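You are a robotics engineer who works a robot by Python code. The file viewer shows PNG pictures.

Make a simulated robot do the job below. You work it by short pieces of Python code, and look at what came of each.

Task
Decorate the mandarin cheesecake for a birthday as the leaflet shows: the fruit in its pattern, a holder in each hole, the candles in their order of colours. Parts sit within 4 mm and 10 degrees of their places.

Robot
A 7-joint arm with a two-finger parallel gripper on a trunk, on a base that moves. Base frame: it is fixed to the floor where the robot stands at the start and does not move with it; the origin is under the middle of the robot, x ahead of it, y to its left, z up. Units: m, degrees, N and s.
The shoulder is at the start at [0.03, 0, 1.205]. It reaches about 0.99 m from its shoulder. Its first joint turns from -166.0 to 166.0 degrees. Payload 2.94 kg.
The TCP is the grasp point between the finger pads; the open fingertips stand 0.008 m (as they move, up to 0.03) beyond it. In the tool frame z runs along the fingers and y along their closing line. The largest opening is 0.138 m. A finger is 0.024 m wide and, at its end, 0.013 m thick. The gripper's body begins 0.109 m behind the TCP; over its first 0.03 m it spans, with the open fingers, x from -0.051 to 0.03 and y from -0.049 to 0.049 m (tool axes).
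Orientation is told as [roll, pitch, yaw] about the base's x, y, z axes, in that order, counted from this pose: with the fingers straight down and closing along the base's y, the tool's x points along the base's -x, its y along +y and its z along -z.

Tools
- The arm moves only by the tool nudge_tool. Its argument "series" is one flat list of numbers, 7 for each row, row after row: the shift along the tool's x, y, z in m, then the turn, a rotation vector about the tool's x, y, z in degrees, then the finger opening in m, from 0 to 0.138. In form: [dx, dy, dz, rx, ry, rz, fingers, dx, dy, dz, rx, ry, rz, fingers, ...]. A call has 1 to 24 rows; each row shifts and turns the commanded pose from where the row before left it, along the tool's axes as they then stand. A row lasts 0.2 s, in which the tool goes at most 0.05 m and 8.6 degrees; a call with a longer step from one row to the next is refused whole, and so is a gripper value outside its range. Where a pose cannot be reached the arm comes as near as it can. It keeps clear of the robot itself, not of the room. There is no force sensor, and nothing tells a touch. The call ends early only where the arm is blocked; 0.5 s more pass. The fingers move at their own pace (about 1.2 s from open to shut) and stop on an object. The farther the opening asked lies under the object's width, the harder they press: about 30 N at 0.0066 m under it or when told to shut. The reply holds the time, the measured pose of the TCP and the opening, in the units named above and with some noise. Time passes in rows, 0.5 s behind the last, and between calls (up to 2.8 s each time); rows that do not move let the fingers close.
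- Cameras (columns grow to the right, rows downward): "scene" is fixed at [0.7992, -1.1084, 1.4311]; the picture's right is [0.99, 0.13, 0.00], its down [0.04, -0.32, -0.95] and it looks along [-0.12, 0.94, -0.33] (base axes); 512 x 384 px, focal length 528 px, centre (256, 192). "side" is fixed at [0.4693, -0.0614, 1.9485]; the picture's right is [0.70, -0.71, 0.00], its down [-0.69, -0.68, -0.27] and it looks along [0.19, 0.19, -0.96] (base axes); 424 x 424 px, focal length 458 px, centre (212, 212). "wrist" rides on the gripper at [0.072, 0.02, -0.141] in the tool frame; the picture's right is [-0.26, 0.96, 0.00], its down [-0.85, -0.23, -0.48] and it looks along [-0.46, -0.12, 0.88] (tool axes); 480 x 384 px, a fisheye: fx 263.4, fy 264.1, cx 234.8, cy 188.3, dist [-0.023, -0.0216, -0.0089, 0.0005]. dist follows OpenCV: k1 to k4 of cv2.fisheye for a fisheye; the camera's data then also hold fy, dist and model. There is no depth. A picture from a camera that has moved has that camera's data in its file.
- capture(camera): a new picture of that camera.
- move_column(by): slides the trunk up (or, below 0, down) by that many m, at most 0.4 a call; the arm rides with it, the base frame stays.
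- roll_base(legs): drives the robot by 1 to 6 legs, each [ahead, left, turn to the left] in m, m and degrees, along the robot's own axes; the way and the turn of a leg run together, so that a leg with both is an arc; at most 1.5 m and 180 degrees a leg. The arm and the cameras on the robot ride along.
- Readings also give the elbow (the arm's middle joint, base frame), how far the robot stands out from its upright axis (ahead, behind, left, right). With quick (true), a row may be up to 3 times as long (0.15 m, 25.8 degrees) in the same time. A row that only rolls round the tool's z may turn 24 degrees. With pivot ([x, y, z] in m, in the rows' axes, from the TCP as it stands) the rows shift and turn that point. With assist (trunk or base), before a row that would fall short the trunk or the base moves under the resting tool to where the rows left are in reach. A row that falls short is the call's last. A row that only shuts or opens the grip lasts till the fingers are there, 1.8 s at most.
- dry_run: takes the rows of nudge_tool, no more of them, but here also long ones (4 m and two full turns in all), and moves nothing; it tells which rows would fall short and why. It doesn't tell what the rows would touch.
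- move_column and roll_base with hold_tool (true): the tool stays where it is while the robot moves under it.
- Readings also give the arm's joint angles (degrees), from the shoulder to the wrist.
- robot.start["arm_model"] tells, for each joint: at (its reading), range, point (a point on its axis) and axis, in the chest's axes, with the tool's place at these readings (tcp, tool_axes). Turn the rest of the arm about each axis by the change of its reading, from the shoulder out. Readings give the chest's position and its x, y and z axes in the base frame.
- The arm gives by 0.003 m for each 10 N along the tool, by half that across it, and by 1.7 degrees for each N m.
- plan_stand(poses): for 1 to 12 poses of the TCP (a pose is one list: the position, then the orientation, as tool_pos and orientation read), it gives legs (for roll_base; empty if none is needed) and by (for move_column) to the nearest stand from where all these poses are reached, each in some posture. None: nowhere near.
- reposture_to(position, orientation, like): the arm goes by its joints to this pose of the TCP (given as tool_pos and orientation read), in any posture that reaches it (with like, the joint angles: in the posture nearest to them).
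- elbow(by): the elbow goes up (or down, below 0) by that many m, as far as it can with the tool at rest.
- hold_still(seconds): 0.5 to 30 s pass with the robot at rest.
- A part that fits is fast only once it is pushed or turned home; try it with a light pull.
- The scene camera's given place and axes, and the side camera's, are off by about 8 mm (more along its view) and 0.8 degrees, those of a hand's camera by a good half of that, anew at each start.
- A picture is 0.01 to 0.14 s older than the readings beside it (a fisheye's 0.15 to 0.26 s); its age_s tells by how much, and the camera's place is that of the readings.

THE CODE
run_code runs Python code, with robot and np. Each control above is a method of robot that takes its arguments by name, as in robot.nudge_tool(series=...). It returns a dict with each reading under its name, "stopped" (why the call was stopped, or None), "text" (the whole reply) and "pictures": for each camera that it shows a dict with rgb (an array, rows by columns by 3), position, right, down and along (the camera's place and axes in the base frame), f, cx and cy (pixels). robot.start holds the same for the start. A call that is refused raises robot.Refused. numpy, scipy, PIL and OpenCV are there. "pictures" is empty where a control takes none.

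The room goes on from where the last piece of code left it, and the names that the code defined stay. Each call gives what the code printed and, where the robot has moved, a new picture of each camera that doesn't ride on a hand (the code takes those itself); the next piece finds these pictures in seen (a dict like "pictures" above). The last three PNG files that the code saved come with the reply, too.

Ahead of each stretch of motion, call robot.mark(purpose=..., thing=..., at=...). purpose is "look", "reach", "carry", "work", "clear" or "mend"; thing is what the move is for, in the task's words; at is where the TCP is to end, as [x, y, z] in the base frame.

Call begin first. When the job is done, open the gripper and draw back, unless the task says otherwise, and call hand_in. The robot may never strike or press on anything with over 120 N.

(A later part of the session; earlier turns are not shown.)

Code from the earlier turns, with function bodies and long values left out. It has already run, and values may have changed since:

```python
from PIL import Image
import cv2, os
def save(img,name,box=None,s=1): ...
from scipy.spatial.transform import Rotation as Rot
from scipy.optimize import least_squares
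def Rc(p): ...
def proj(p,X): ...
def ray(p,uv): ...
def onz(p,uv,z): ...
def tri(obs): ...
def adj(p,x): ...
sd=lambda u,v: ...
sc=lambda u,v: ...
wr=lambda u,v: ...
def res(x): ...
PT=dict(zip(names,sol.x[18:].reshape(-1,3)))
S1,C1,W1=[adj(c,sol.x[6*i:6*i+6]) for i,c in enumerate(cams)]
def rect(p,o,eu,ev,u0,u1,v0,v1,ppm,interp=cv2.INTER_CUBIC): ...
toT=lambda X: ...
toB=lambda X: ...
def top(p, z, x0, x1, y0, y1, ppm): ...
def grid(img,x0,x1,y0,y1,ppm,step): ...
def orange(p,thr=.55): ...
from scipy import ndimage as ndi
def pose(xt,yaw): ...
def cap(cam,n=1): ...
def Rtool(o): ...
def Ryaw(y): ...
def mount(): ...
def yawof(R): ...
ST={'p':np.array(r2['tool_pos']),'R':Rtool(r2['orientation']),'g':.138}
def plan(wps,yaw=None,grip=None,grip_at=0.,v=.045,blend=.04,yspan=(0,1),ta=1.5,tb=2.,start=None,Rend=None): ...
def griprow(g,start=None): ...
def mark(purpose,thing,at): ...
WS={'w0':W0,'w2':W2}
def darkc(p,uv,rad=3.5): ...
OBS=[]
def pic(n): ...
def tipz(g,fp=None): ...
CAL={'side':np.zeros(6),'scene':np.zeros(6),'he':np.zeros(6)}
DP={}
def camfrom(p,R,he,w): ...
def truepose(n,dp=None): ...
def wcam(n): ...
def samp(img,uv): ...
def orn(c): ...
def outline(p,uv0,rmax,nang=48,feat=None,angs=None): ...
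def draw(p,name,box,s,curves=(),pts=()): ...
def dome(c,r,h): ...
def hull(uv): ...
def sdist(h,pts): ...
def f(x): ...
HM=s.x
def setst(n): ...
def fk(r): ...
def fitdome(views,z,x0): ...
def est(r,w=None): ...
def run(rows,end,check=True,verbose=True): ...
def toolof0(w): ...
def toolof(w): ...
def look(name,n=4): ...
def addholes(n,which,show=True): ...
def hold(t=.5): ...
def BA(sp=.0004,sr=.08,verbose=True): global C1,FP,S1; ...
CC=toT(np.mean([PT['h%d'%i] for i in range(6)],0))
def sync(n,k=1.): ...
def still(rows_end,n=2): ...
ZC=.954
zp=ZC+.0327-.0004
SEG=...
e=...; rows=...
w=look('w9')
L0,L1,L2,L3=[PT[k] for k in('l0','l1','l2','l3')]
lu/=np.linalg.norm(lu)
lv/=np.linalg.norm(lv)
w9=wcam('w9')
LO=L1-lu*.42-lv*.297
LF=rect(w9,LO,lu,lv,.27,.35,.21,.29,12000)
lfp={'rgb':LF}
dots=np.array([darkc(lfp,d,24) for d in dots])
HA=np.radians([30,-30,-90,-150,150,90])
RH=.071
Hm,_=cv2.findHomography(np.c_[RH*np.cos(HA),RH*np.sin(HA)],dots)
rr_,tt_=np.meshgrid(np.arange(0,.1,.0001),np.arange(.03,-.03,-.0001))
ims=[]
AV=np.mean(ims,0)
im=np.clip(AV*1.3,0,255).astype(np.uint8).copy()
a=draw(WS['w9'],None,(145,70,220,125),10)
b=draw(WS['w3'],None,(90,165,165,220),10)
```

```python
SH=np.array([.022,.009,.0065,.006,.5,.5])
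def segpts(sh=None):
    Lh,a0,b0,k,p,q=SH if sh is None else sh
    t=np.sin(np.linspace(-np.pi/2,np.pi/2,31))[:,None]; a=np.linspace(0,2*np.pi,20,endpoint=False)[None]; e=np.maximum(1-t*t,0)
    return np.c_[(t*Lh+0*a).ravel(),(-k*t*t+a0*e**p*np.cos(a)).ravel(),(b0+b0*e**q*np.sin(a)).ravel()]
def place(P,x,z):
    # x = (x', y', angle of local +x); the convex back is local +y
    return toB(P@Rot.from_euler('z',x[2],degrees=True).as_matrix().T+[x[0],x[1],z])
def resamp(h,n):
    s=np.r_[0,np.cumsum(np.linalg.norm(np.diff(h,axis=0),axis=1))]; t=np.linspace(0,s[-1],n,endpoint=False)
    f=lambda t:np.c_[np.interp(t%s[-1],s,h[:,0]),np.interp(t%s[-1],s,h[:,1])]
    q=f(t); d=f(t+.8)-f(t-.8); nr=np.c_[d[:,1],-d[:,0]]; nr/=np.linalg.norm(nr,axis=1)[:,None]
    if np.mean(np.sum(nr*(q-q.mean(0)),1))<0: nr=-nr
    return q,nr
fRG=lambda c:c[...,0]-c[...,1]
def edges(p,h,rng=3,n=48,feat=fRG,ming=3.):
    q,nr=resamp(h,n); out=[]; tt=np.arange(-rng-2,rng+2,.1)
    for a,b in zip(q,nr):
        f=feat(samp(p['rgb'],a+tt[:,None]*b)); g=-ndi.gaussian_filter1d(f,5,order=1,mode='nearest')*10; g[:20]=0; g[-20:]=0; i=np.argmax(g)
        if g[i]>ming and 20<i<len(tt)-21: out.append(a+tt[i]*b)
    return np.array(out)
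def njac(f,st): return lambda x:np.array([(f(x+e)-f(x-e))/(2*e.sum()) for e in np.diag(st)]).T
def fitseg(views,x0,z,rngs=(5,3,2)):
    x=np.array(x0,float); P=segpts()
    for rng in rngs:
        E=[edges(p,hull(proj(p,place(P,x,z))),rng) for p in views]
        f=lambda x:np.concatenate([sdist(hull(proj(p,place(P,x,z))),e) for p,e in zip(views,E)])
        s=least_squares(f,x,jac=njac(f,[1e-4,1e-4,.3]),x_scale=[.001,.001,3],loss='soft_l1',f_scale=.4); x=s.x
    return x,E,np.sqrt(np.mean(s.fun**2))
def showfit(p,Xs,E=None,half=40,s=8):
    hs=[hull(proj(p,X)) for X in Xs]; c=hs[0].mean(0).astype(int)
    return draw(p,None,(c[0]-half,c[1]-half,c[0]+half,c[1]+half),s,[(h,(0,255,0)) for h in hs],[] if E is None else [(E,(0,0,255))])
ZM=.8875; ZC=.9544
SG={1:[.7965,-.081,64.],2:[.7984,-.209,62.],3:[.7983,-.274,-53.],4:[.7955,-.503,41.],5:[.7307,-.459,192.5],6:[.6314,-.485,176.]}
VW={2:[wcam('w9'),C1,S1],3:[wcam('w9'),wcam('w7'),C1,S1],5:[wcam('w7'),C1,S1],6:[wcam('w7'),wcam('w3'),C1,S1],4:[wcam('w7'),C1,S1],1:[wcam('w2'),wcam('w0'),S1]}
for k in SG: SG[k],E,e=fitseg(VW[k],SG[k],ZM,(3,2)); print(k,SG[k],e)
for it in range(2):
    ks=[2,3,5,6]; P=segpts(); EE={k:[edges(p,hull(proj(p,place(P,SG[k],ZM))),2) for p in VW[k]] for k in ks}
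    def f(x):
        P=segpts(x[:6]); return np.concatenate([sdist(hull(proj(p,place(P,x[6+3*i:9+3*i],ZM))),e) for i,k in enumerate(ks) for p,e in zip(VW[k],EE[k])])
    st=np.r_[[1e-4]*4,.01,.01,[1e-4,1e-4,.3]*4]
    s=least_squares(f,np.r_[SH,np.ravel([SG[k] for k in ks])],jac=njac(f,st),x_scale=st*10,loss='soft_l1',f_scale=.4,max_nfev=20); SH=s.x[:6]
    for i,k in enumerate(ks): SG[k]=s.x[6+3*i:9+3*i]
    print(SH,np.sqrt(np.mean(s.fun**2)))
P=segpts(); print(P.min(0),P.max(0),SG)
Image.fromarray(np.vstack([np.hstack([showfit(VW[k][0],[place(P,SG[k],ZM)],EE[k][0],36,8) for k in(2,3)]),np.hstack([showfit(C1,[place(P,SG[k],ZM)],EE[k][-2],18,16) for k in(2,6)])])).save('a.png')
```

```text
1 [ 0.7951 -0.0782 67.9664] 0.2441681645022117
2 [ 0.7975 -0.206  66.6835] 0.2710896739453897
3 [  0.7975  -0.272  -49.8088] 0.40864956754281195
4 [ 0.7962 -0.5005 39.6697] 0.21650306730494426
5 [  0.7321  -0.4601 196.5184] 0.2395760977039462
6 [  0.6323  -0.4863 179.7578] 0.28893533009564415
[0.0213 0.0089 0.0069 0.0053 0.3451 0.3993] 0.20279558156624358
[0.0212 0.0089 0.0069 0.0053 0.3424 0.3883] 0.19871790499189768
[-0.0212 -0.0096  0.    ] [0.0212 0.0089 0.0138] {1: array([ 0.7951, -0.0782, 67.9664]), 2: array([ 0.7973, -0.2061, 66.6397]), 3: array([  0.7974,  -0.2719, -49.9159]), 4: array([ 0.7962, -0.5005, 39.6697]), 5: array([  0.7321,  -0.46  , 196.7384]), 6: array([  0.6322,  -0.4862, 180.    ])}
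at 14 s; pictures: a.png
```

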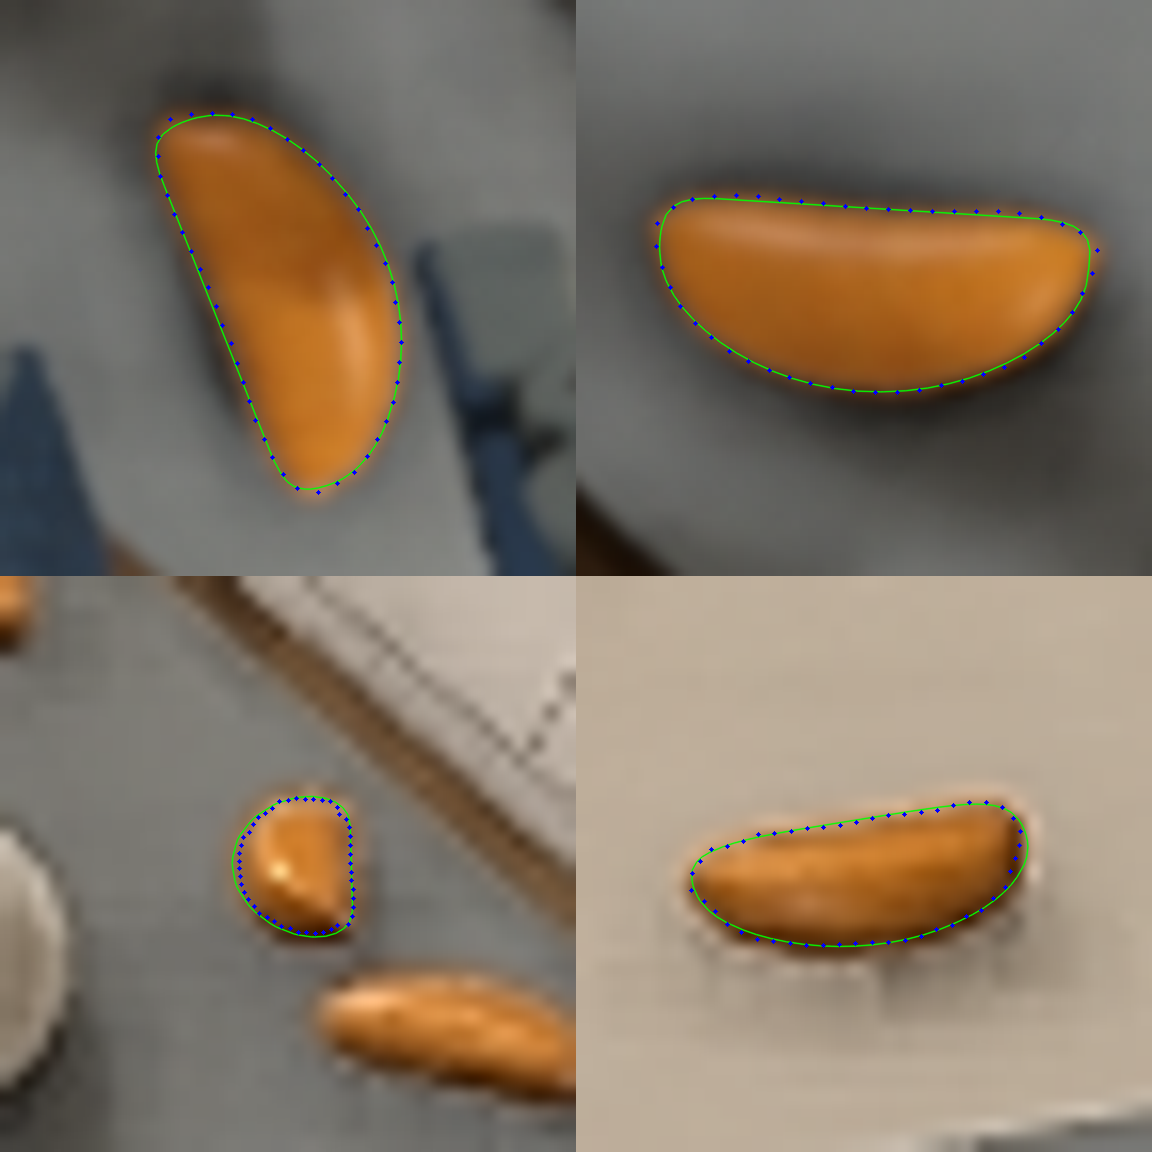

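```python
def rot2(a,v): c,s=np.cos(np.radians(a)),np.sin(np.radians(a)); return np.array([c*v[0]-s*v[1],s*v[0]+c*v[1]])
def wrap(a): return (a+180)%360-180
ZGS=ZM+.002+tipz(.018)
def toolyaw(a): 
    a=wrap(a); return a if abs(a)<=95 else wrap(a+180)
def pickseg(k,n,name):
    sync(n); x=SG[k]; g=x[:2]+rot2(x[2],[0,-.0003])
    mark('reach','a mandarin segment',[g[0],g[1],ZGS])
    run(*plan([[g[0],g[1],ZGS+.018],[g[0],g[1],ZGS]],yaw=toolyaw(x[2]),v=.016,blend=.012,yspan=(0,.6),ta=1,tb=2.5))
    run(*griprow(.0135)); return look(name)
w=pickseg(2,'w9','w10'); save(w['rgb'],'a.png',(160,100,320,240),6)
```

```text
t 15.5 rows 5 at [ 0.797  -0.2066  0.9201] yaw 66.5 err mm [-0.5 -0.3  1.2] deg [-0.12 -0.23 -0.12] w 0.0334 J [18.1, 55.9, 29.1, 79.7, -30.8, 52.2, -48.2]  
t 16.6 rows 1 at [ 0.7963 -0.2067  0.9188] yaw 66.5 err mm [-1.2 -0.5 -0.1] deg [-0.08 -0.13 -0.12] w 0.0185 J [18.1, 56.0, 29.1, 79.7, -30.8, 52.2, -48.2]
at 17 s; pictures: scene, side, a.png
```

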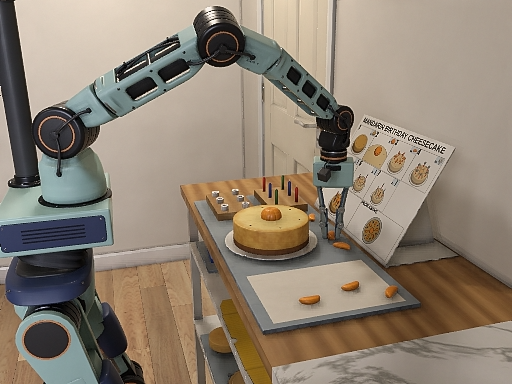

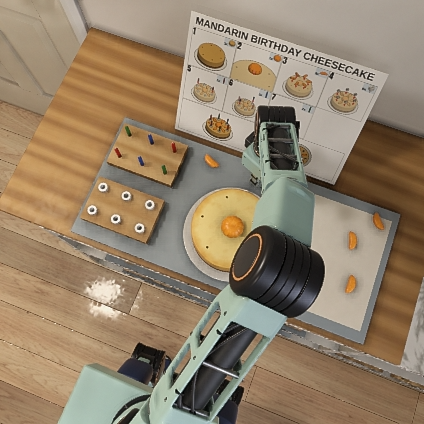

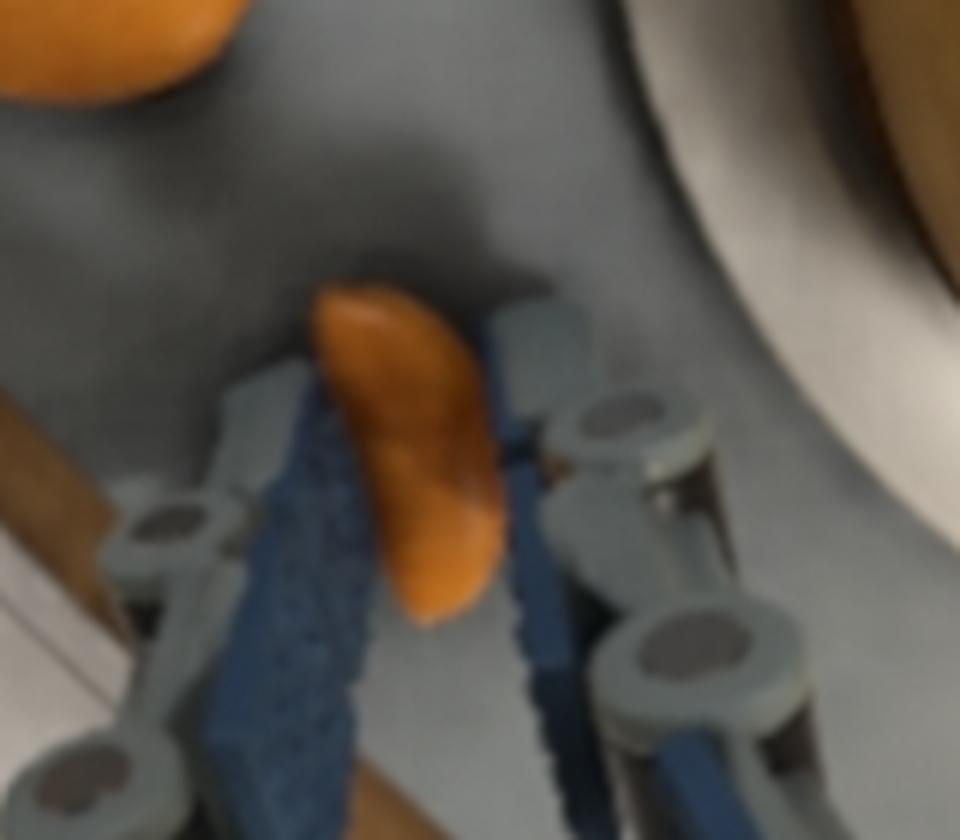

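```python
def vis_holes(n,which=range(6)):
    c=wcam(n); out=[]
    for i in which:
        X=PT['h%d'%i]; uv=proj(c,X)[0]; dist=np.linalg.norm(X-c['position']); rad=263*.0022/dist+2.0
        if not(10<uv[0]<470 and 10<uv[1]<320): continue
        q=darkc(WS[n],uv,rad)
        if q is None or np.linalg.norm(q-uv)>5: continue
        a=np.linspace(0,2*np.pi,16,endpoint=False); ring=samp(c['rgb'],q+(rad+1.5)*np.c_[np.cos(a),np.sin(a)]); cen=samp(c['rgb'],q[None])[0]
        gr=ring[:,1]/ring[:,0]; br=ring[:,2]/ring[:,0]
        if gr.min()>.72 and gr.max()<.95 and br.max()<.68 and cen[1]<.7*ring[:,1].mean() and ring[:,1].std()<.1*ring[:,1].mean(): out.append((i,q))
    return out
def localize(n,obs,sp=.0005,sr=.09):
    p0,R0=toolof(WS[n])
    def f(x):
        c=camfrom(p0+x[:3],Rot.from_rotvec(x[3:]).as_matrix()@R0,CAL['he'],WS[n])
        return np.r_[np.ravel([(proj(c,PT[k])[0]-q)/sg for k,q,sg in obs]),x[:3]/sp,x[3:]/np.radians(sr)]
    s=least_squares(f,np.zeros(6),x_scale=.001,loss='soft_l1',f_scale=2); DP[n]=s.x
    OBS[:]=[o for o in OBS if not(o[0]==n and o[1] in [k for k,_,_ in obs])]; OBS.extend([[n,k,q,sg] for k,q,sg in obs])
    print(n,'uses',[o[0] for o in obs],'dp mm',(toT(s.x[:3])*1e3).round(2),'rms %.2f'%np.sqrt(np.mean(s.fun[:-6]**2)) if obs else '')
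def loc_h(n,which=range(6)): localize(n,[('h%d'%i,q,.3) for i,q in vis_holes(n,which)])
CC=toT(np.mean([PT['h%d'%i] for i in range(6)],0)); Hs=toT(np.array([PT['h%d'%i] for i in range(6)]))-CC
A0=np.mean(wrap(np.degrees(np.arctan2(Hs[:,1],Hs[:,0]))-np.degrees(HA))); print(CC,A0,np.hypot(Hs[:,0],Hs[:,1]))
def slot(phi): return np.r_[CC[:2]+rot2(phi+A0,[.058,.0006]),phi+A0]
def inhand(n,x0,dz):
    p,R=truepose(n); pt=toT(p); y=yawof(R)
    x,E,e=fitseg([wcam(n)],np.r_[pt[:2]+rot2(y,x0[:2]),y+x0[2]],pt[2]-dz,(3,2))
    rel=np.r_[rot2(-y,x[:2]-pt[:2]),x[2]-y]; print('in hand',(rel[:2]*1e3).round(2),round(rel[2],1),'rms %.2f'%e)
    return rel,showfit(wcam(n),[place(segpts(),x,pt[2]-dz)],E,45,8)
def toolfor(phi,rel):
    t=slot(phi); y=wrap(t[2]-rel[2]); return t[:2]-rot2(y,rel[:2]),y
def carryseg(k,phi,ng,name,via=(),zt=1.012,ysp=(.15,.85)):
    p,R=truepose(ng); dz=toT(p)[2]-ZM; rel,im=inhand(ng,[0,0,0 if abs(wrap(SG[k][2]))<=95 else 180],dz)
    xy,y=toolfor(phi,rel); zp=ZC+dz; p0=toT(ST['p'])
    mark('carry','a mandarin segment',[xy[0],xy[1],zp])
    run(*still(plan([[p0[0],p0[1],zt]]+[list(v) for v in via]+[[xy[0],xy[1],zt],[xy[0],xy[1],zp+.008]],yaw=y,v=.04,blend=.03,yspan=ysp,tb=3)))
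    w=look(name); loc_h(name); rel2,im2=inhand(name,rel,dz); xy,y=toolfor(phi,rel2)
    print('to go mm',((np.r_[xy,zp]-toT(truepose(name)[0]))*1e3).round(1),'deg',round(y-yawof(truepose(name)[1]),1))
    Image.fromarray(np.hstack([im,im2])).save('b.png'); save(w['rgb'],'a.png',None,2)
    return xy,y,zp
GO=carryseg(2,60,'w10','w11')
```

```text
[ 0.6451 -0.1886  0.9544] 0.21930465498251786 [0.0711 0.0709 0.071  0.0709 0.0709 0.071 ]
in hand [1.08 0.69] -0.5 rms 0.65
Traceback (most recent call last):
  File "code26", line 29, in inhand
    return rel,showfit(wcam(n),[place(segpts(),x,pt[2]-dz)],E,45,8)
               ~~~~~~~^^^^^^^^^^^^^^^^^^^^^^^^^^^^^^^^^^^^^^^^^^^^^
  File "code24", line 33, in showfit
    return draw(p,None,(c[0]-half,c[1]-half,c[0]+half,c[1]+half),s,[(h,(0,255,0)) for h in hs],[] if E is None else [(E,(0,0,255))])
  File "code13", line 16, in draw
    for q in np.atleast_2d(c): cv2.circle(im,tuple(int(x) for x in (q-box[:2])*s),2,col,-1)
                                             ~~~~~^^^^^^^^^^^^^^^^^^^^^^^^^^^^^^^
  File "code13", line 16, in <genexpr>
    for q in np.atleast_2d(c): cv2.circle(im,tuple(int(x) for x in (q-box[:2])*s),2,col,-1)
                                                   ~~~^^^
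TypeError: only length-1 arrays can be converted to Python scalars
at 17 s; pictures: none, as the robot has not moved
```

```python
def inhand(n,x0,dz):
    p,R=truepose(n); pt=toT(p); y=yawof(R)
    x,E,e=fitseg([wcam(n)],np.r_[pt[:2]+rot2(y,x0[:2]),y+x0[2]],pt[2]-dz,(3,2))
    rel=np.r_[rot2(-y,x[:2]-pt[:2]),x[2]-y]; print('in hand',(rel[:2]*1e3).round(2),round(rel[2],1),'rms %.2f'%e)
    return rel,showfit(wcam(n),[place(segpts(),x,pt[2]-dz)],E[0],45,7)
GO=carryseg(2,60,'w10','w11')
```

```text
in hand [1.08 0.69] -0.5 rms 0.65
t 19.1 rows 11 at [ 0.6741 -0.1394  0.9944] yaw 60.8 err mm [ 0.7 -0.1  0.4] deg [-0.16  0.13  0.09] w 0.0185 J [17.3, 33.6, 31.9, 107.5, -24.2, 45.9, -34.2]  
w11 uses ['h1', 'h2', 'h4', 'h5'] dp mm [-0.39 -0.31 -0.05] rms 0.46
in hand [0.88 0.77] -0.4 rms 0.69
to go mm [-0.2  0.9 -8.5] deg -0.2
at 19 s; pictures: scene, side, b.png, a.png
```

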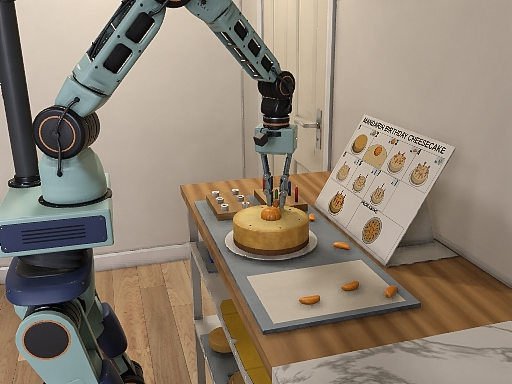

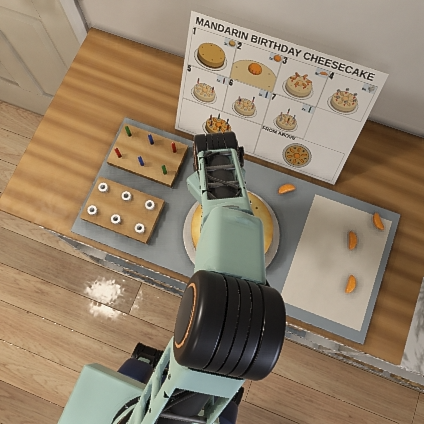

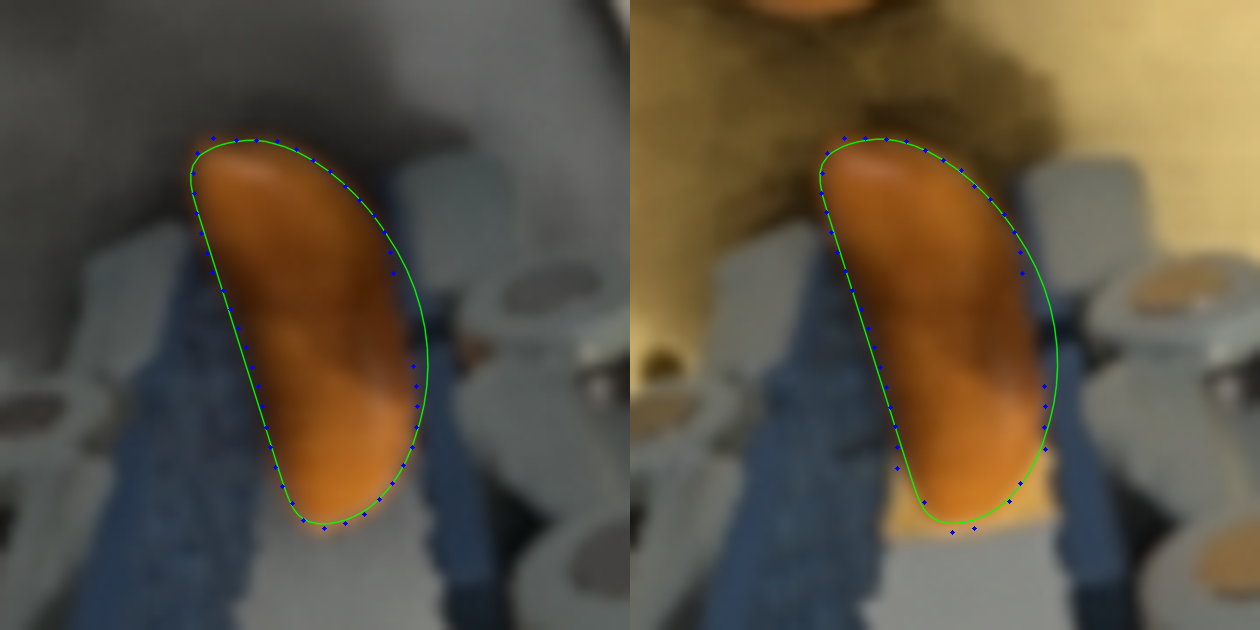

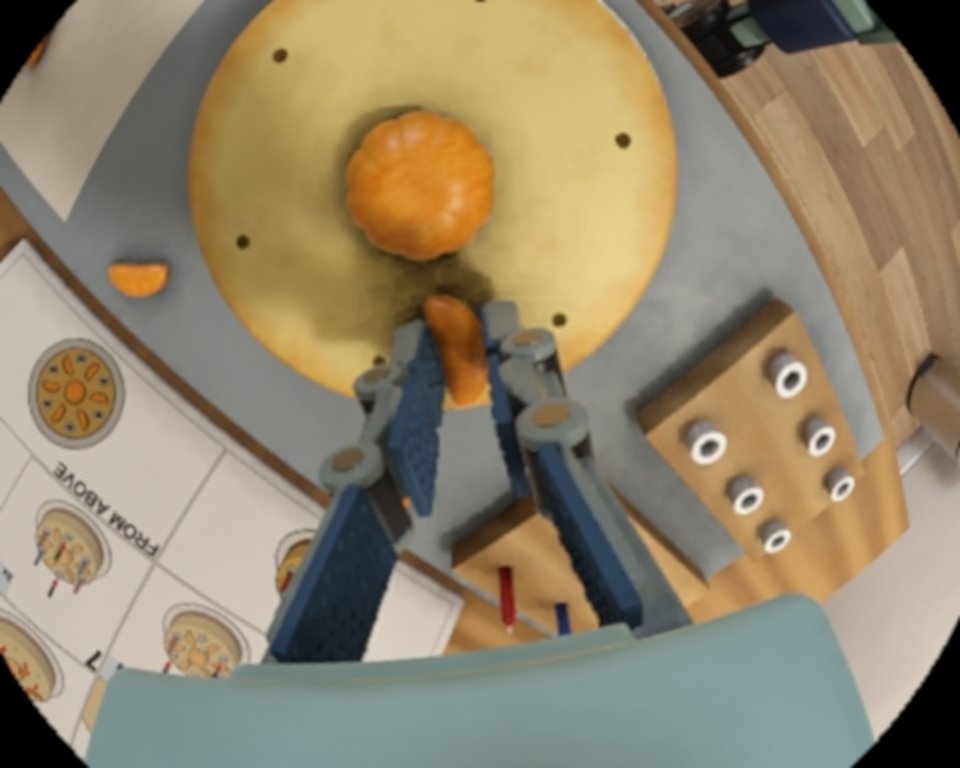

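```python
def fithalf(n):
    c=wcam(n); x=CC[:2].copy()
    for rng in(5,3):
        E=edges(c,hull(proj(c,toB(dome([x[0],x[1],ZC],HM[2],HM[3])))),rng); x,e=fitdome([(c,E)],ZC,x)
    print('half mandarin off mm',((x-CC[:2])*1e3).round(1),'rms %.2f'%e)
fithalf('w11')
def placeseg(GO,n,name):
    xy,y,zp=GO; sync(n)
    mark('carry','a mandarin segment',[xy[0],xy[1],zp])
    run(*plan([[xy[0],xy[1],zp-.0003]],yaw=y,v=.008,ta=1,tb=2))
    mark('clear','a mandarin segment',[xy[0],xy[1],1.02])
    run(*griprow(.032)); look(name); loc_h(name)
def checkseg(n,phi):
    t=slot(phi); x,E,e=fitseg([wcam(n)],t,ZC,(4,2)); print('slot',phi,'off radial,tangential mm',(rot2(-t[2],x[:2]-t[:2])*1e3).round(1),'deg %.1f'%(x[2]-t[2]),'rms %.2f'%e); return x
def hoverseg(k,name,zt=1.02,via=(),ysp=(.12,.85)):
    x=SG[k]; p0=toT(ST['p']); mark('reach','a mandarin segment',[x[0],x[1],ZGS])
    run(*still(plan([[p0[0],p0[1],zt]]+[list(v) for v in via]+[[x[0],x[1],zt],[x[0],x[1],ZGS+.028]],yaw=toolyaw(x[2]),v=.042,blend=[.02]+[.05]*(len(via)+1),yspan=ysp,tb=3)))
    w=look(name); loc_h(name); SG[k],E,e=fitseg([wcam(name)],x,ZM,(4,2)); print('segment',k,SG[k],'was',x,'rms %.2f'%e)
    save(w['rgb'],'a.png',None,2); Image.fromarray(showfit(wcam(name),[place(segpts(),SG[k],ZM)],E[0],50,6)).save('b.png')
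placeseg(GO,'w11','w12'); checkseg('w12',60)
hoverseg(1,'w13',zt=1.012)
```

```text
half mandarin off mm [ 0.9 -0.2] rms 0.55
t 20.1 rows 3 at [ 0.6739 -0.1397  0.9854] yaw 60.4 err mm [ 0.3 -0.6 -0.3] deg [-0.07 -0.31 -0.13] w 0.0185 J [16.8, 34.2, 31.1, 108.3, -24.9, 44.0, -33.3]  
t 20.9 rows 1 at [ 0.6745 -0.1398  0.9861] yaw 60.5 err mm [ 0.9 -0.6  0.4] deg [-0.14 -0.29 -0.11] w 0.0322 J [16.8, 34.2, 31.1, 108.1, -24.9, 44.2, -33.3]  
w12 uses ['h1', 'h2', 'h4'] dp mm [-0.66 -0.02 -0.16] rms 0.41
slot 60 off radial,tangential mm [-0.9 -0.5] deg -0.0 rms 0.65
t 22.8 rows 9 at [ 0.7941 -0.0779  0.9461] yaw 67.9 err mm [-1.   0.3 -0.9] deg [ 0.18 -0.02 -0.02] w 0.0322 J [6.0, 54.9, 30.4, 76.9, -29.7, 56.1, -38.6]  
w13 uses ['h5'] dp mm [ 0.09 -0.06 -0.08] rms 0.08
segment 1 [ 0.7949 -0.0783 67.8147] was [ 0.7951 -0.0782 67.9664] rms 0.26
at 23 s; pictures: scene, side, a.png, b.png
```

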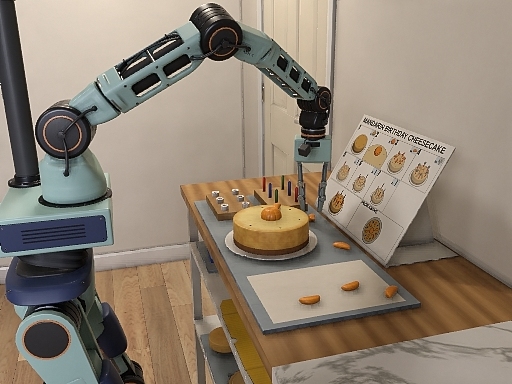

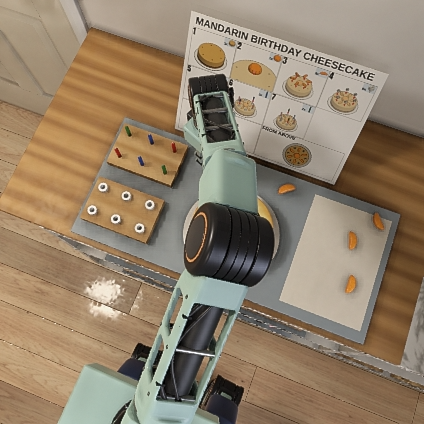

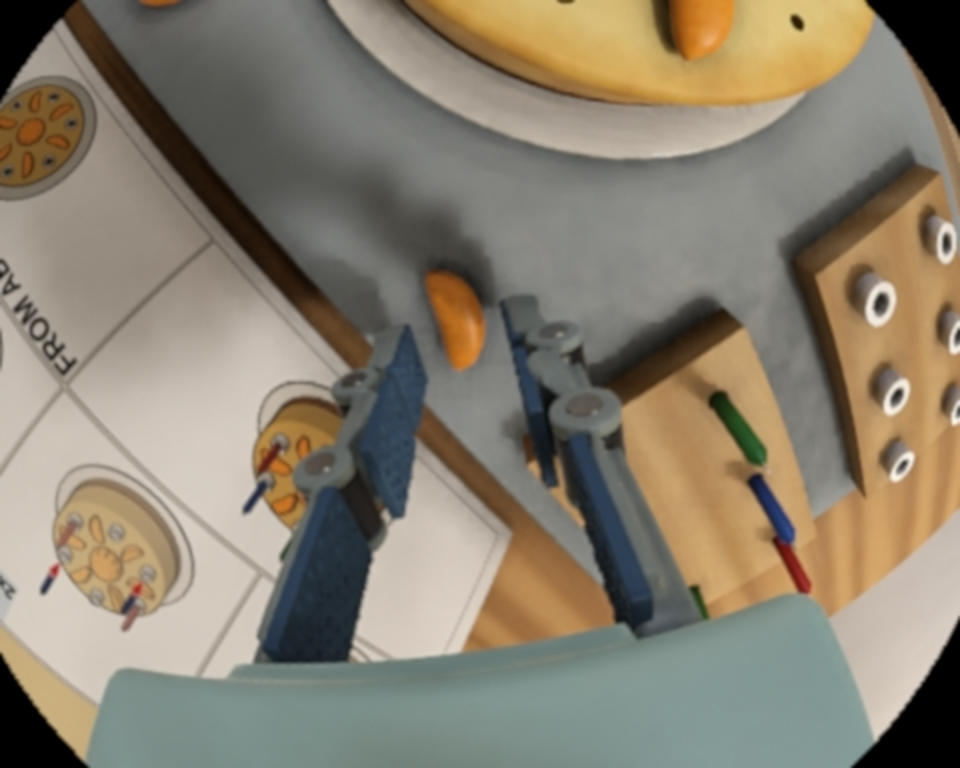

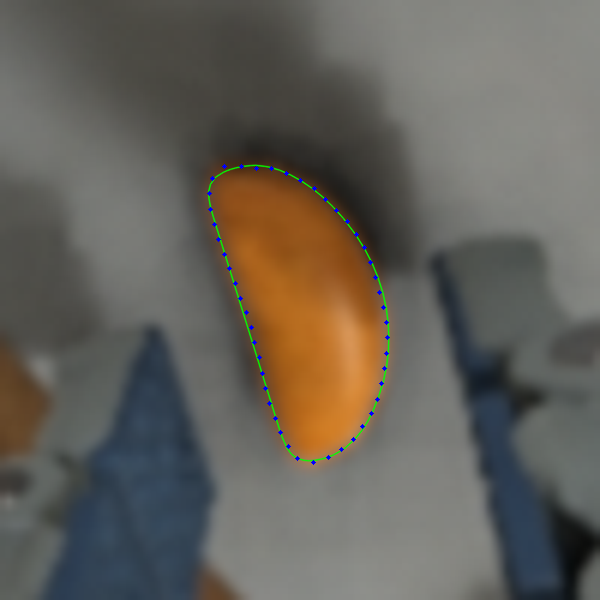

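```python
w=pickseg(1,'w13','w14'); assert .016<w['g']<.021
GO=carryseg(1,120,'w14','w15',zt=1.02)
```

```text
t 23.8 rows 4 at [ 0.7968 -0.0783  0.92  ] yaw 67.9 err mm [1.6 0.  1. ] deg [-0.21 -0.08  0.13] w 0.0322 J [5.0, 57.5, 29.1, 76.3, -30.7, 54.0, -38.0]  
t 24.8 rows 1 at [ 0.7964 -0.077   0.9188] yaw 68.0 err mm [ 1.2  1.4 -0.2] deg [ 0.02 -0.    0.23] w 0.0186 J [5.1, 57.6, 29.2, 76.3, -30.6, 53.9, -38.2]  
in hand [-0.65  0.82] -0.4 rms 0.49
t 27.5 rows 13 at [ 0.6165 -0.1386  0.9923] yaw 120.3 err mm [ 0.8 -0.8 -1.3] deg [ 0.05 -0.12 -0.32] w 0.0186 J [30.7, 31.5, 47.5, 119.5, -34.2, 43.3, -82.7]  
w15 uses ['h0', 'h1', 'h3', 'h4'] dp mm [-0.51 -0.43  0.17] rms 0.41
in hand [-0.79  0.7 ] -1.2 rms 0.51
to go mm [-1.   1.7 -7.1] deg 1.1
at 28 s; pictures: scene, side, b.png, a.png
```

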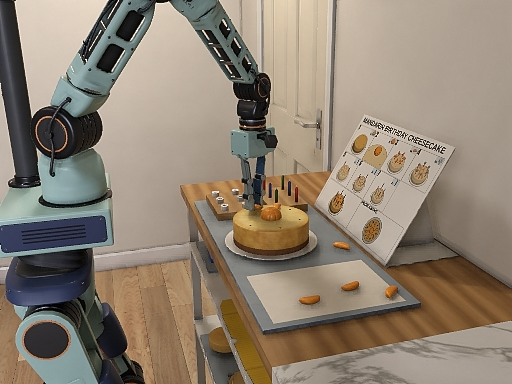

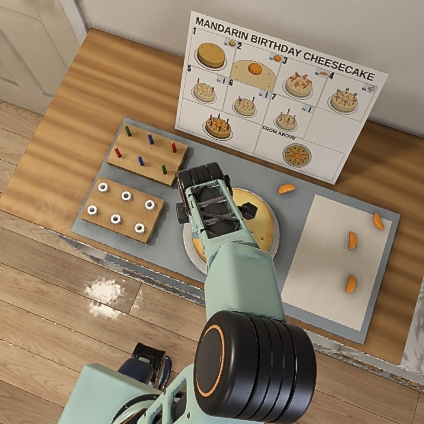

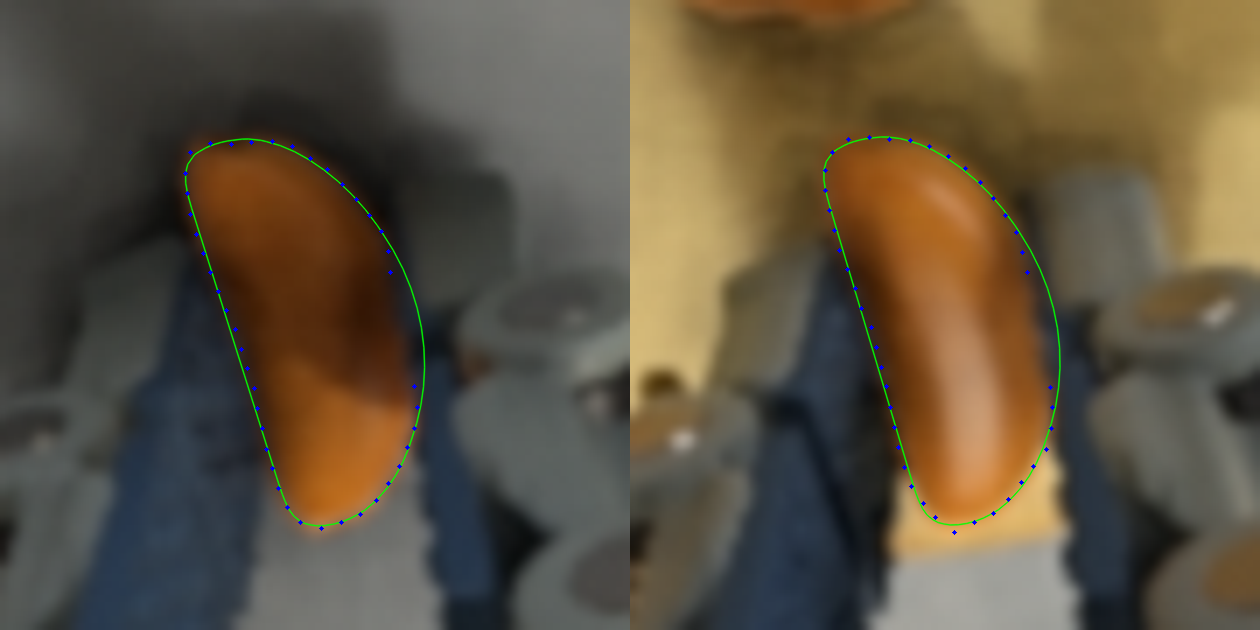

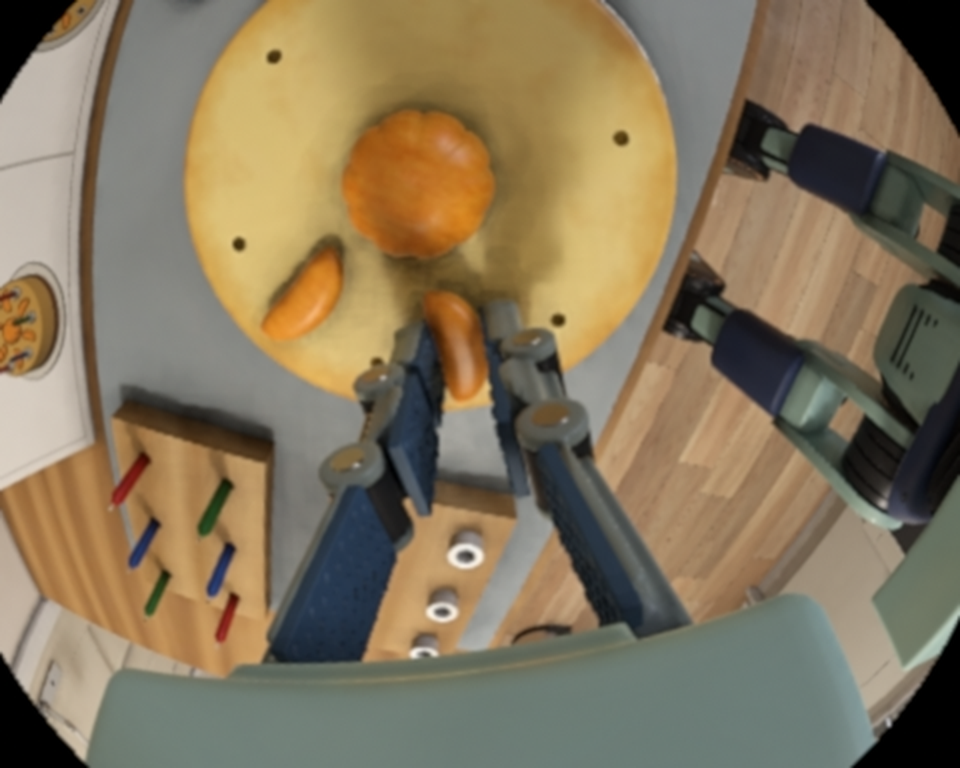

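```python
def plan(wps,yaw=None,grip=None,grip_at=0.,v=.045,blend=.04,yspan=(0,1),ta=1.5,tb=2.,start=None,Rend=None,slow0=None,slow1=None):
    st=start or ST
    pts=[st['p']]+[toB(w) for w in wps]
    dense=[pts[0]]
    def line(a,b):
        n=max(8,int(np.linalg.norm(b-a)/.0005)); dense.extend(list(a+(b-a)*np.linspace(0,1,n+1)[1:,None]))
    for i in range(1,len(pts)-1):
        a,b,c=pts[i-1],pts[i],pts[i+1]; la=np.linalg.norm(b-a); lc=np.linalg.norm(c-b)
        bl=blend[i-1] if hasattr(blend,'__len__') else blend
        b0,b1=bl if hasattr(bl,'__len__') else (bl,bl)
        ra=min(b0,la*(.95 if i==1 else .5)); rc=min(b1,lc*(.95 if i==len(pts)-2 else .5))
        p0=b+(a-b)/la*ra; p2=b+(c-b)/lc*rc; line(dense[-1],p0)
        t=np.linspace(0,1,60)[1:,None]; dense.extend(list((1-t)**2*p0+2*t*(1-t)*b+t*t*p2))
    line(dense[-1],pts[-1]); dense=np.array(dense)
    ds=np.linalg.norm(np.diff(dense,axis=0),axis=1); s=np.r_[0,np.cumsum(ds)]
    u=s/s[-1] if s[-1]>1e-6 else np.linspace(0,1,len(s))
    y0=yawof(st['R']); y1=y0 if yaw is None else yaw
    if yspan[1]>1 or yspan[1]<0: yspan=(yspan[0]/s[-1],1+yspan[1]/s[-1])   # metres from the start and (negative) from the end
    f=np.clip((u-yspan[0])/(yspan[1]-yspan[0]),0,1)
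    tilt0=Rot.from_matrix(st['R']@Ryaw(y0).T).as_rotvec()
    tilt1=np.zeros(3) if Rend is None else Rend
    if yaw is None and Rend is None: tilt1=tilt0
    dang=np.hypot(abs(y1-y0),np.degrees(np.linalg.norm(tilt1-tilt0)))
    vl=np.full(len(ds),float(v)); sm=(s[1:]+s[:-1])/2
    if slow0: vl=np.minimum(vl,slow0[1]+.7*np.maximum(sm-slow0[0],0))
    if slow1: vl=np.minimum(vl,slow1[1]+.7*np.maximum(s[-1]-sm-slow1[0],0))
    dt=np.maximum(np.maximum(ds/vl,np.diff(f)*dang/8.2),1e-9); tau=np.r_[0,np.cumsum(dt)]
    N=max(1,int(np.ceil(tau[-1]+(ta+tb)/2-.2)))
    while True:
        tt=np.linspace(0,N,N*50+1); vv=np.minimum(1,np.minimum(tt/max(ta,1e-3),(N-tt)/max(tb,1e-3))); cs=np.r_[0,np.cumsum((vv[1:]+vv[:-1])/2)]; cs=cs[::50]/cs[-1]*tau[-1]
        if np.diff(cs).max()<=1.03: break
        N+=1
    rows=[]; p=st['p'].copy(); R=st['R'].copy(); g=st['g']
    for k in range(1,N+1):
        q=np.array([np.interp(cs[k],tau,dense[:,j]) for j in range(3)]); fk=np.interp(cs[k],tau,f); uk=np.interp(cs[k-1],tau,u)
        Rn=Rot.from_rotvec(tilt0+(tilt1-tilt0)*fk).as_matrix()@Ryaw(y0+(y1-y0)*fk)
        if grip is not None and (uk>=grip_at or k==N): g=grip
        rows.append(list(R.T@(q-p))+list(np.degrees(Rot.from_matrix(R.T@Rn).as_rotvec()))+[g]); p=q;R=Rn
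    return rows,{'p':p,'R':R,'g':g}
def reachseg(k,name,zt=1.03,via=()):
    x=SG[k]; p0=toT(ST['p']); g=x[:2]+rot2(x[2],[0,-.0006]); mark('reach','a mandarin segment',[g[0],g[1],ZGS])
    run(*plan([[p0[0],p0[1],zt]]+[list(v) for v in via]+[[g[0],g[1],zt-.01],[g[0],g[1],ZGS+.0005]],yaw=toolyaw(x[2]),v=.046,blend=[(.02,.03)]+[.05]*len(via)+[(.06,.06)],yspan=(.025,-.04),tb=2,slow1=(.01,.012)))
    w=look(name); p,R=truepose(name); x2,E,e=fitseg([wcam(name)],x,ZM,(5,2)); print('segment in tool axes mm',(rot2(-yawof(R),x2[:2]-toT(p)[:2])*1e3).round(1),'deg %.1f'%wrap(x2[2]-yawof(R)),'tip gap mm %.1f'%((toT(p)[2]-tipz(.018)-ZM)*1e3))
    save(w['rgb'],'a.png',None,2)
placeseg(GO,'w15','w16'); checkseg('w16',120); checkseg('w16',60)
SG[4],E,e=fitseg(VW[4],SG[4],ZM,(2,)); print(SG[4])
reachseg(4,'w17')
```

```text
t 28.6 rows 3 at [ 0.6157 -0.1362  0.9857] yaw 121.5 err mm [0.1 1.6 0.4] deg [-0.49  0.07  0.13] w 0.0186 J [29.4, 32.3, 46.7, 119.7, -35.6, 42.8, -82.2]  
t 29.1 rows 1 at [ 0.6155 -0.1363  0.9865] yaw 121.5 err mm [-0.1  1.4  1.1] deg [-0.43  0.06  0.13] w 0.0319 J [29.5, 32.2, 46.8, 119.7, -35.5, 42.9, -82.3]  
w16 uses ['h0', 'h1', 'h3'] dp mm [-0.14 -0.19 -0.59] rms 0.46
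slot 120 off radial,tangential mm [ 0.6 -0.1] deg 0.6 rms 0.38
slot 60 off radial,tangential mm [-0.4 -0.9] deg 0.1 rms 0.55
[ 0.7959 -0.5005 40.0854]
t 32.5 rows 15 at [ 0.7979 -0.4981  0.9226] yaw 40.3 err mm [1.6 2.9 3.2] deg [-0.27  0.13  0.17] w 0.0319 J [36.0, 66.1, 22.6, 53.9, -23.4, 63.7, -56.8]  
segment in tool axes mm [-2.3  0.6] deg -0.6 tip gap mm 6.0
at 33 s; pictures: scene, side, a.png
```

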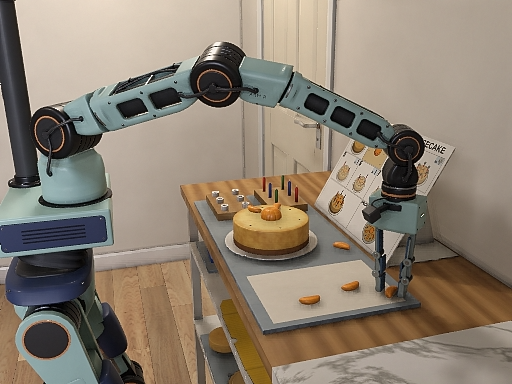

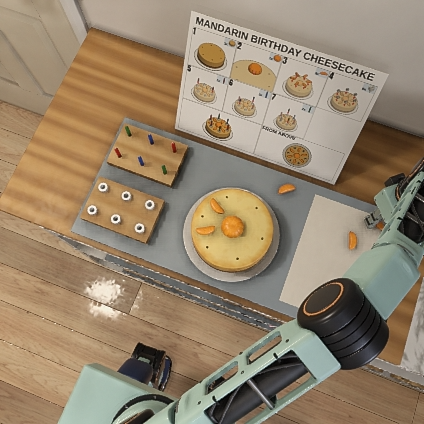

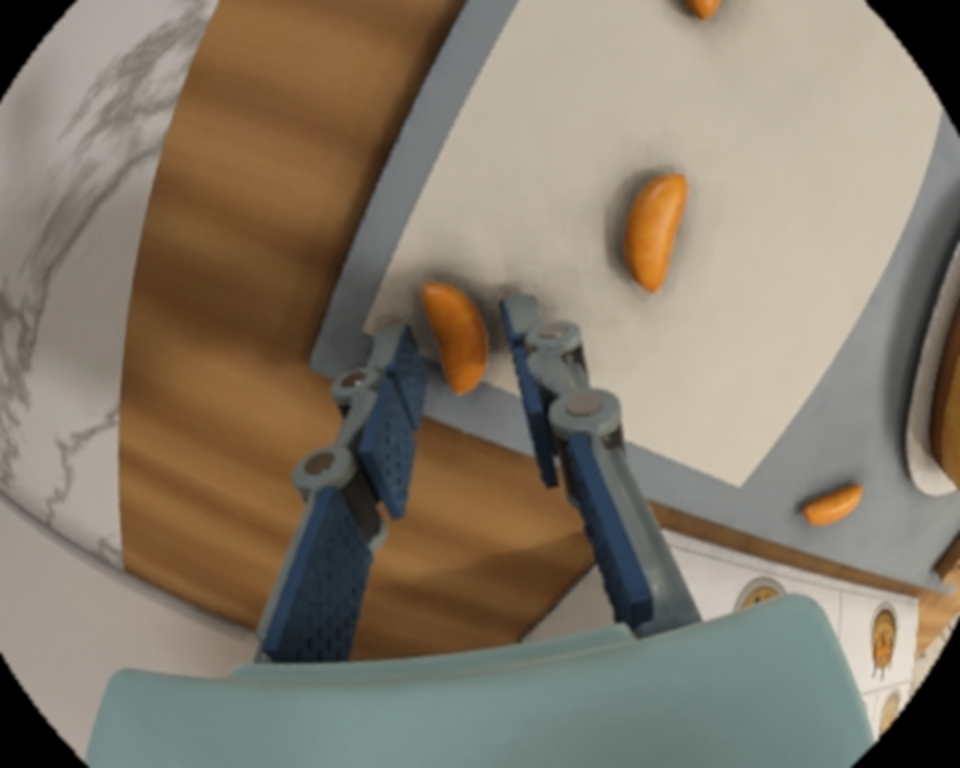

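```python
def sync(n,k=1.,kr=.25):
    p,R=truepose(n); ST['p']=ST['p']+k*(p-ST['p'])
    dv=Rot.from_matrix(R@ST['R'].T).as_rotvec(); ST['R']=Rot.from_rotvec(kr*dv).as_matrix()@ST['R']
ST['p']=ST['p']+toB([.0016,.0026,.003]); ST['R']=Rot.from_rotvec(toB(np.radians([-.33,.08,.14]))).as_matrix()@ST['R']
x=SG[4]; g=x[:2]+rot2(x[2],[0,-.0006])
rows,e=plan([[g[0],g[1],ZGS]],yaw=x[2],v=.01,ta=.5,tb=1); r2_,e=griprow(.0135,e)
run(rows+r2_,e); w=look('w18'); assert .016<w['g']<.021
GO=carryseg(4,0,'w18','w19',zt=1.015)
```

```text
t 33.9 rows 3 at [ 0.7962 -0.5     0.9187] yaw 40.2 err mm [-0.1  0.9 -0.2] deg [ 0.25 -0.18  0.08] w 0.0186 J [36.6, 66.4, 22.8, 54.1, -23.1, 63.2, -57.3]  
in hand [-0.31  0.76] -1.5 rms 0.52
t 37.1 rows 15 at [ 0.7034 -0.1876  0.9939] yaw 1.9 err mm [0.  0.9 0.3] deg [ 0.26 -0.14  0.22] w 0.0186 J [14.1, 34.3, 20.5, 102.2, -15.6, 46.1, 11.1]  
w19 uses ['h0', 'h1', 'h2', 'h3', 'h5'] dp mm [-0.62 -0.31  0.17] rms 0.38
in hand [-0.53  0.57] -1.7 rms 0.69
to go mm [ 1.1 -0.5 -8.4] deg 0.0
at 37 s; pictures: scene, side, b.png, a.png
```

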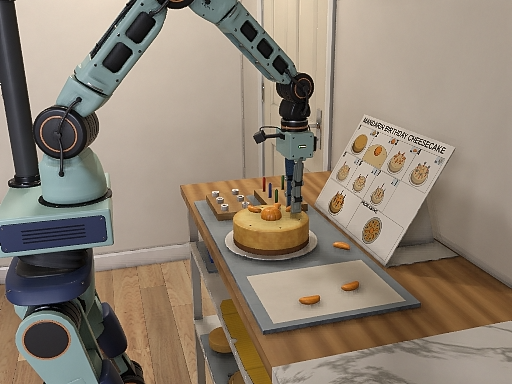

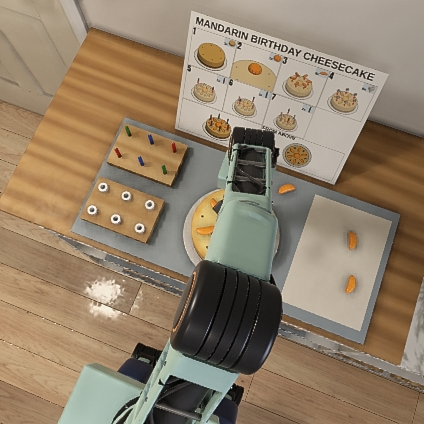

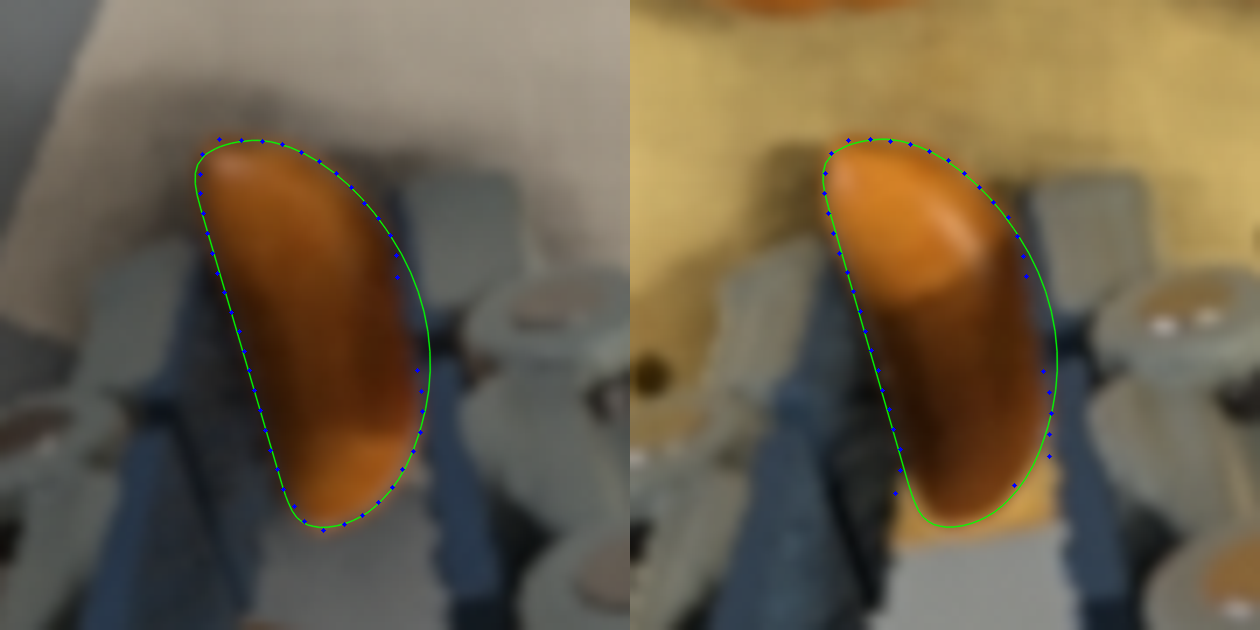

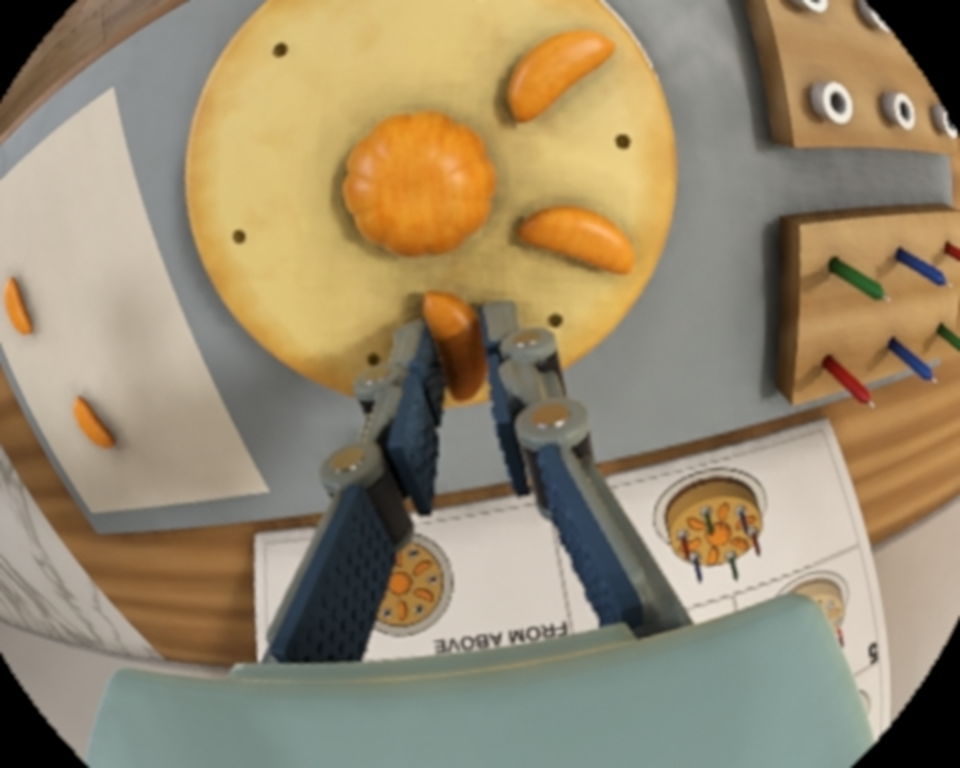

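```python
def placeseg(GO,n,name):
    xy,y,zp=GO; sync(n,.6,.3)
    mark('carry','a mandarin segment',[xy[0],xy[1],zp])
    run(*plan([[xy[0],xy[1],zp-.0003]],yaw=y,v=.008,ta=1,tb=2))
    mark('clear','a mandarin segment',[xy[0],xy[1],1.02])
    run(*griprow(.032)); look(name); loc_h(name); sync(name,.3,.3)
placeseg(GO,'w19','w20'); checkseg('w20',0); checkseg('w19',120); checkseg('w19',60); fithalf('w19')
reachseg(3,'w21',zt=1.025)
```

```text
t 38.0 rows 3 at [ 0.7043 -0.1884  0.9847] yaw 1.9 err mm [ 0.6 -0.1 -0.6] deg [ 0.23 -0.11 -0.05] w 0.0186 J [13.8, 35.4, 20.1, 102.2, -16.1, 45.1, 11.4]  
t 38.5 rows 1 at [ 0.7043 -0.1879  0.9859] yaw 1.9 err mm [0.7 0.4 0.6] deg [ 0.19 -0.15 -0.03] w 0.0322 J [13.8, 35.3, 20.1, 102.2, -16.0, 45.2, 11.4]  
w20 uses ['h2', 'h3', 'h5'] dp mm [-0.18 -0.18  0.  ] rms 0.15
slot 0 off radial,tangential mm [-0.2  0.3] deg 1.1 rms 0.39
slot 120 off radial,tangential mm [ 1.1 -0.2] deg 0.1 rms 0.56
slot 60 off radial,tangential mm [-0.4 -0.5] deg -0.3 rms 0.62
half mandarin off mm [ 0.7 -0.7] rms 0.56
t 41.0 rows 11 at [ 0.7966 -0.2738  0.9197] yaw -49.9 err mm [-0.4 -1.5  0.3] deg [ 0.   -0.08  0.01] w 0.0322 J [10.3, 53.1, 5.8, 78.0, -6.1, 49.2, 46.1]  
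segment in tool axes mm [-0.9  1.5] deg 0.1 tip gap mm 3.2
at 41 s; pictures: scene, side, a.png
```

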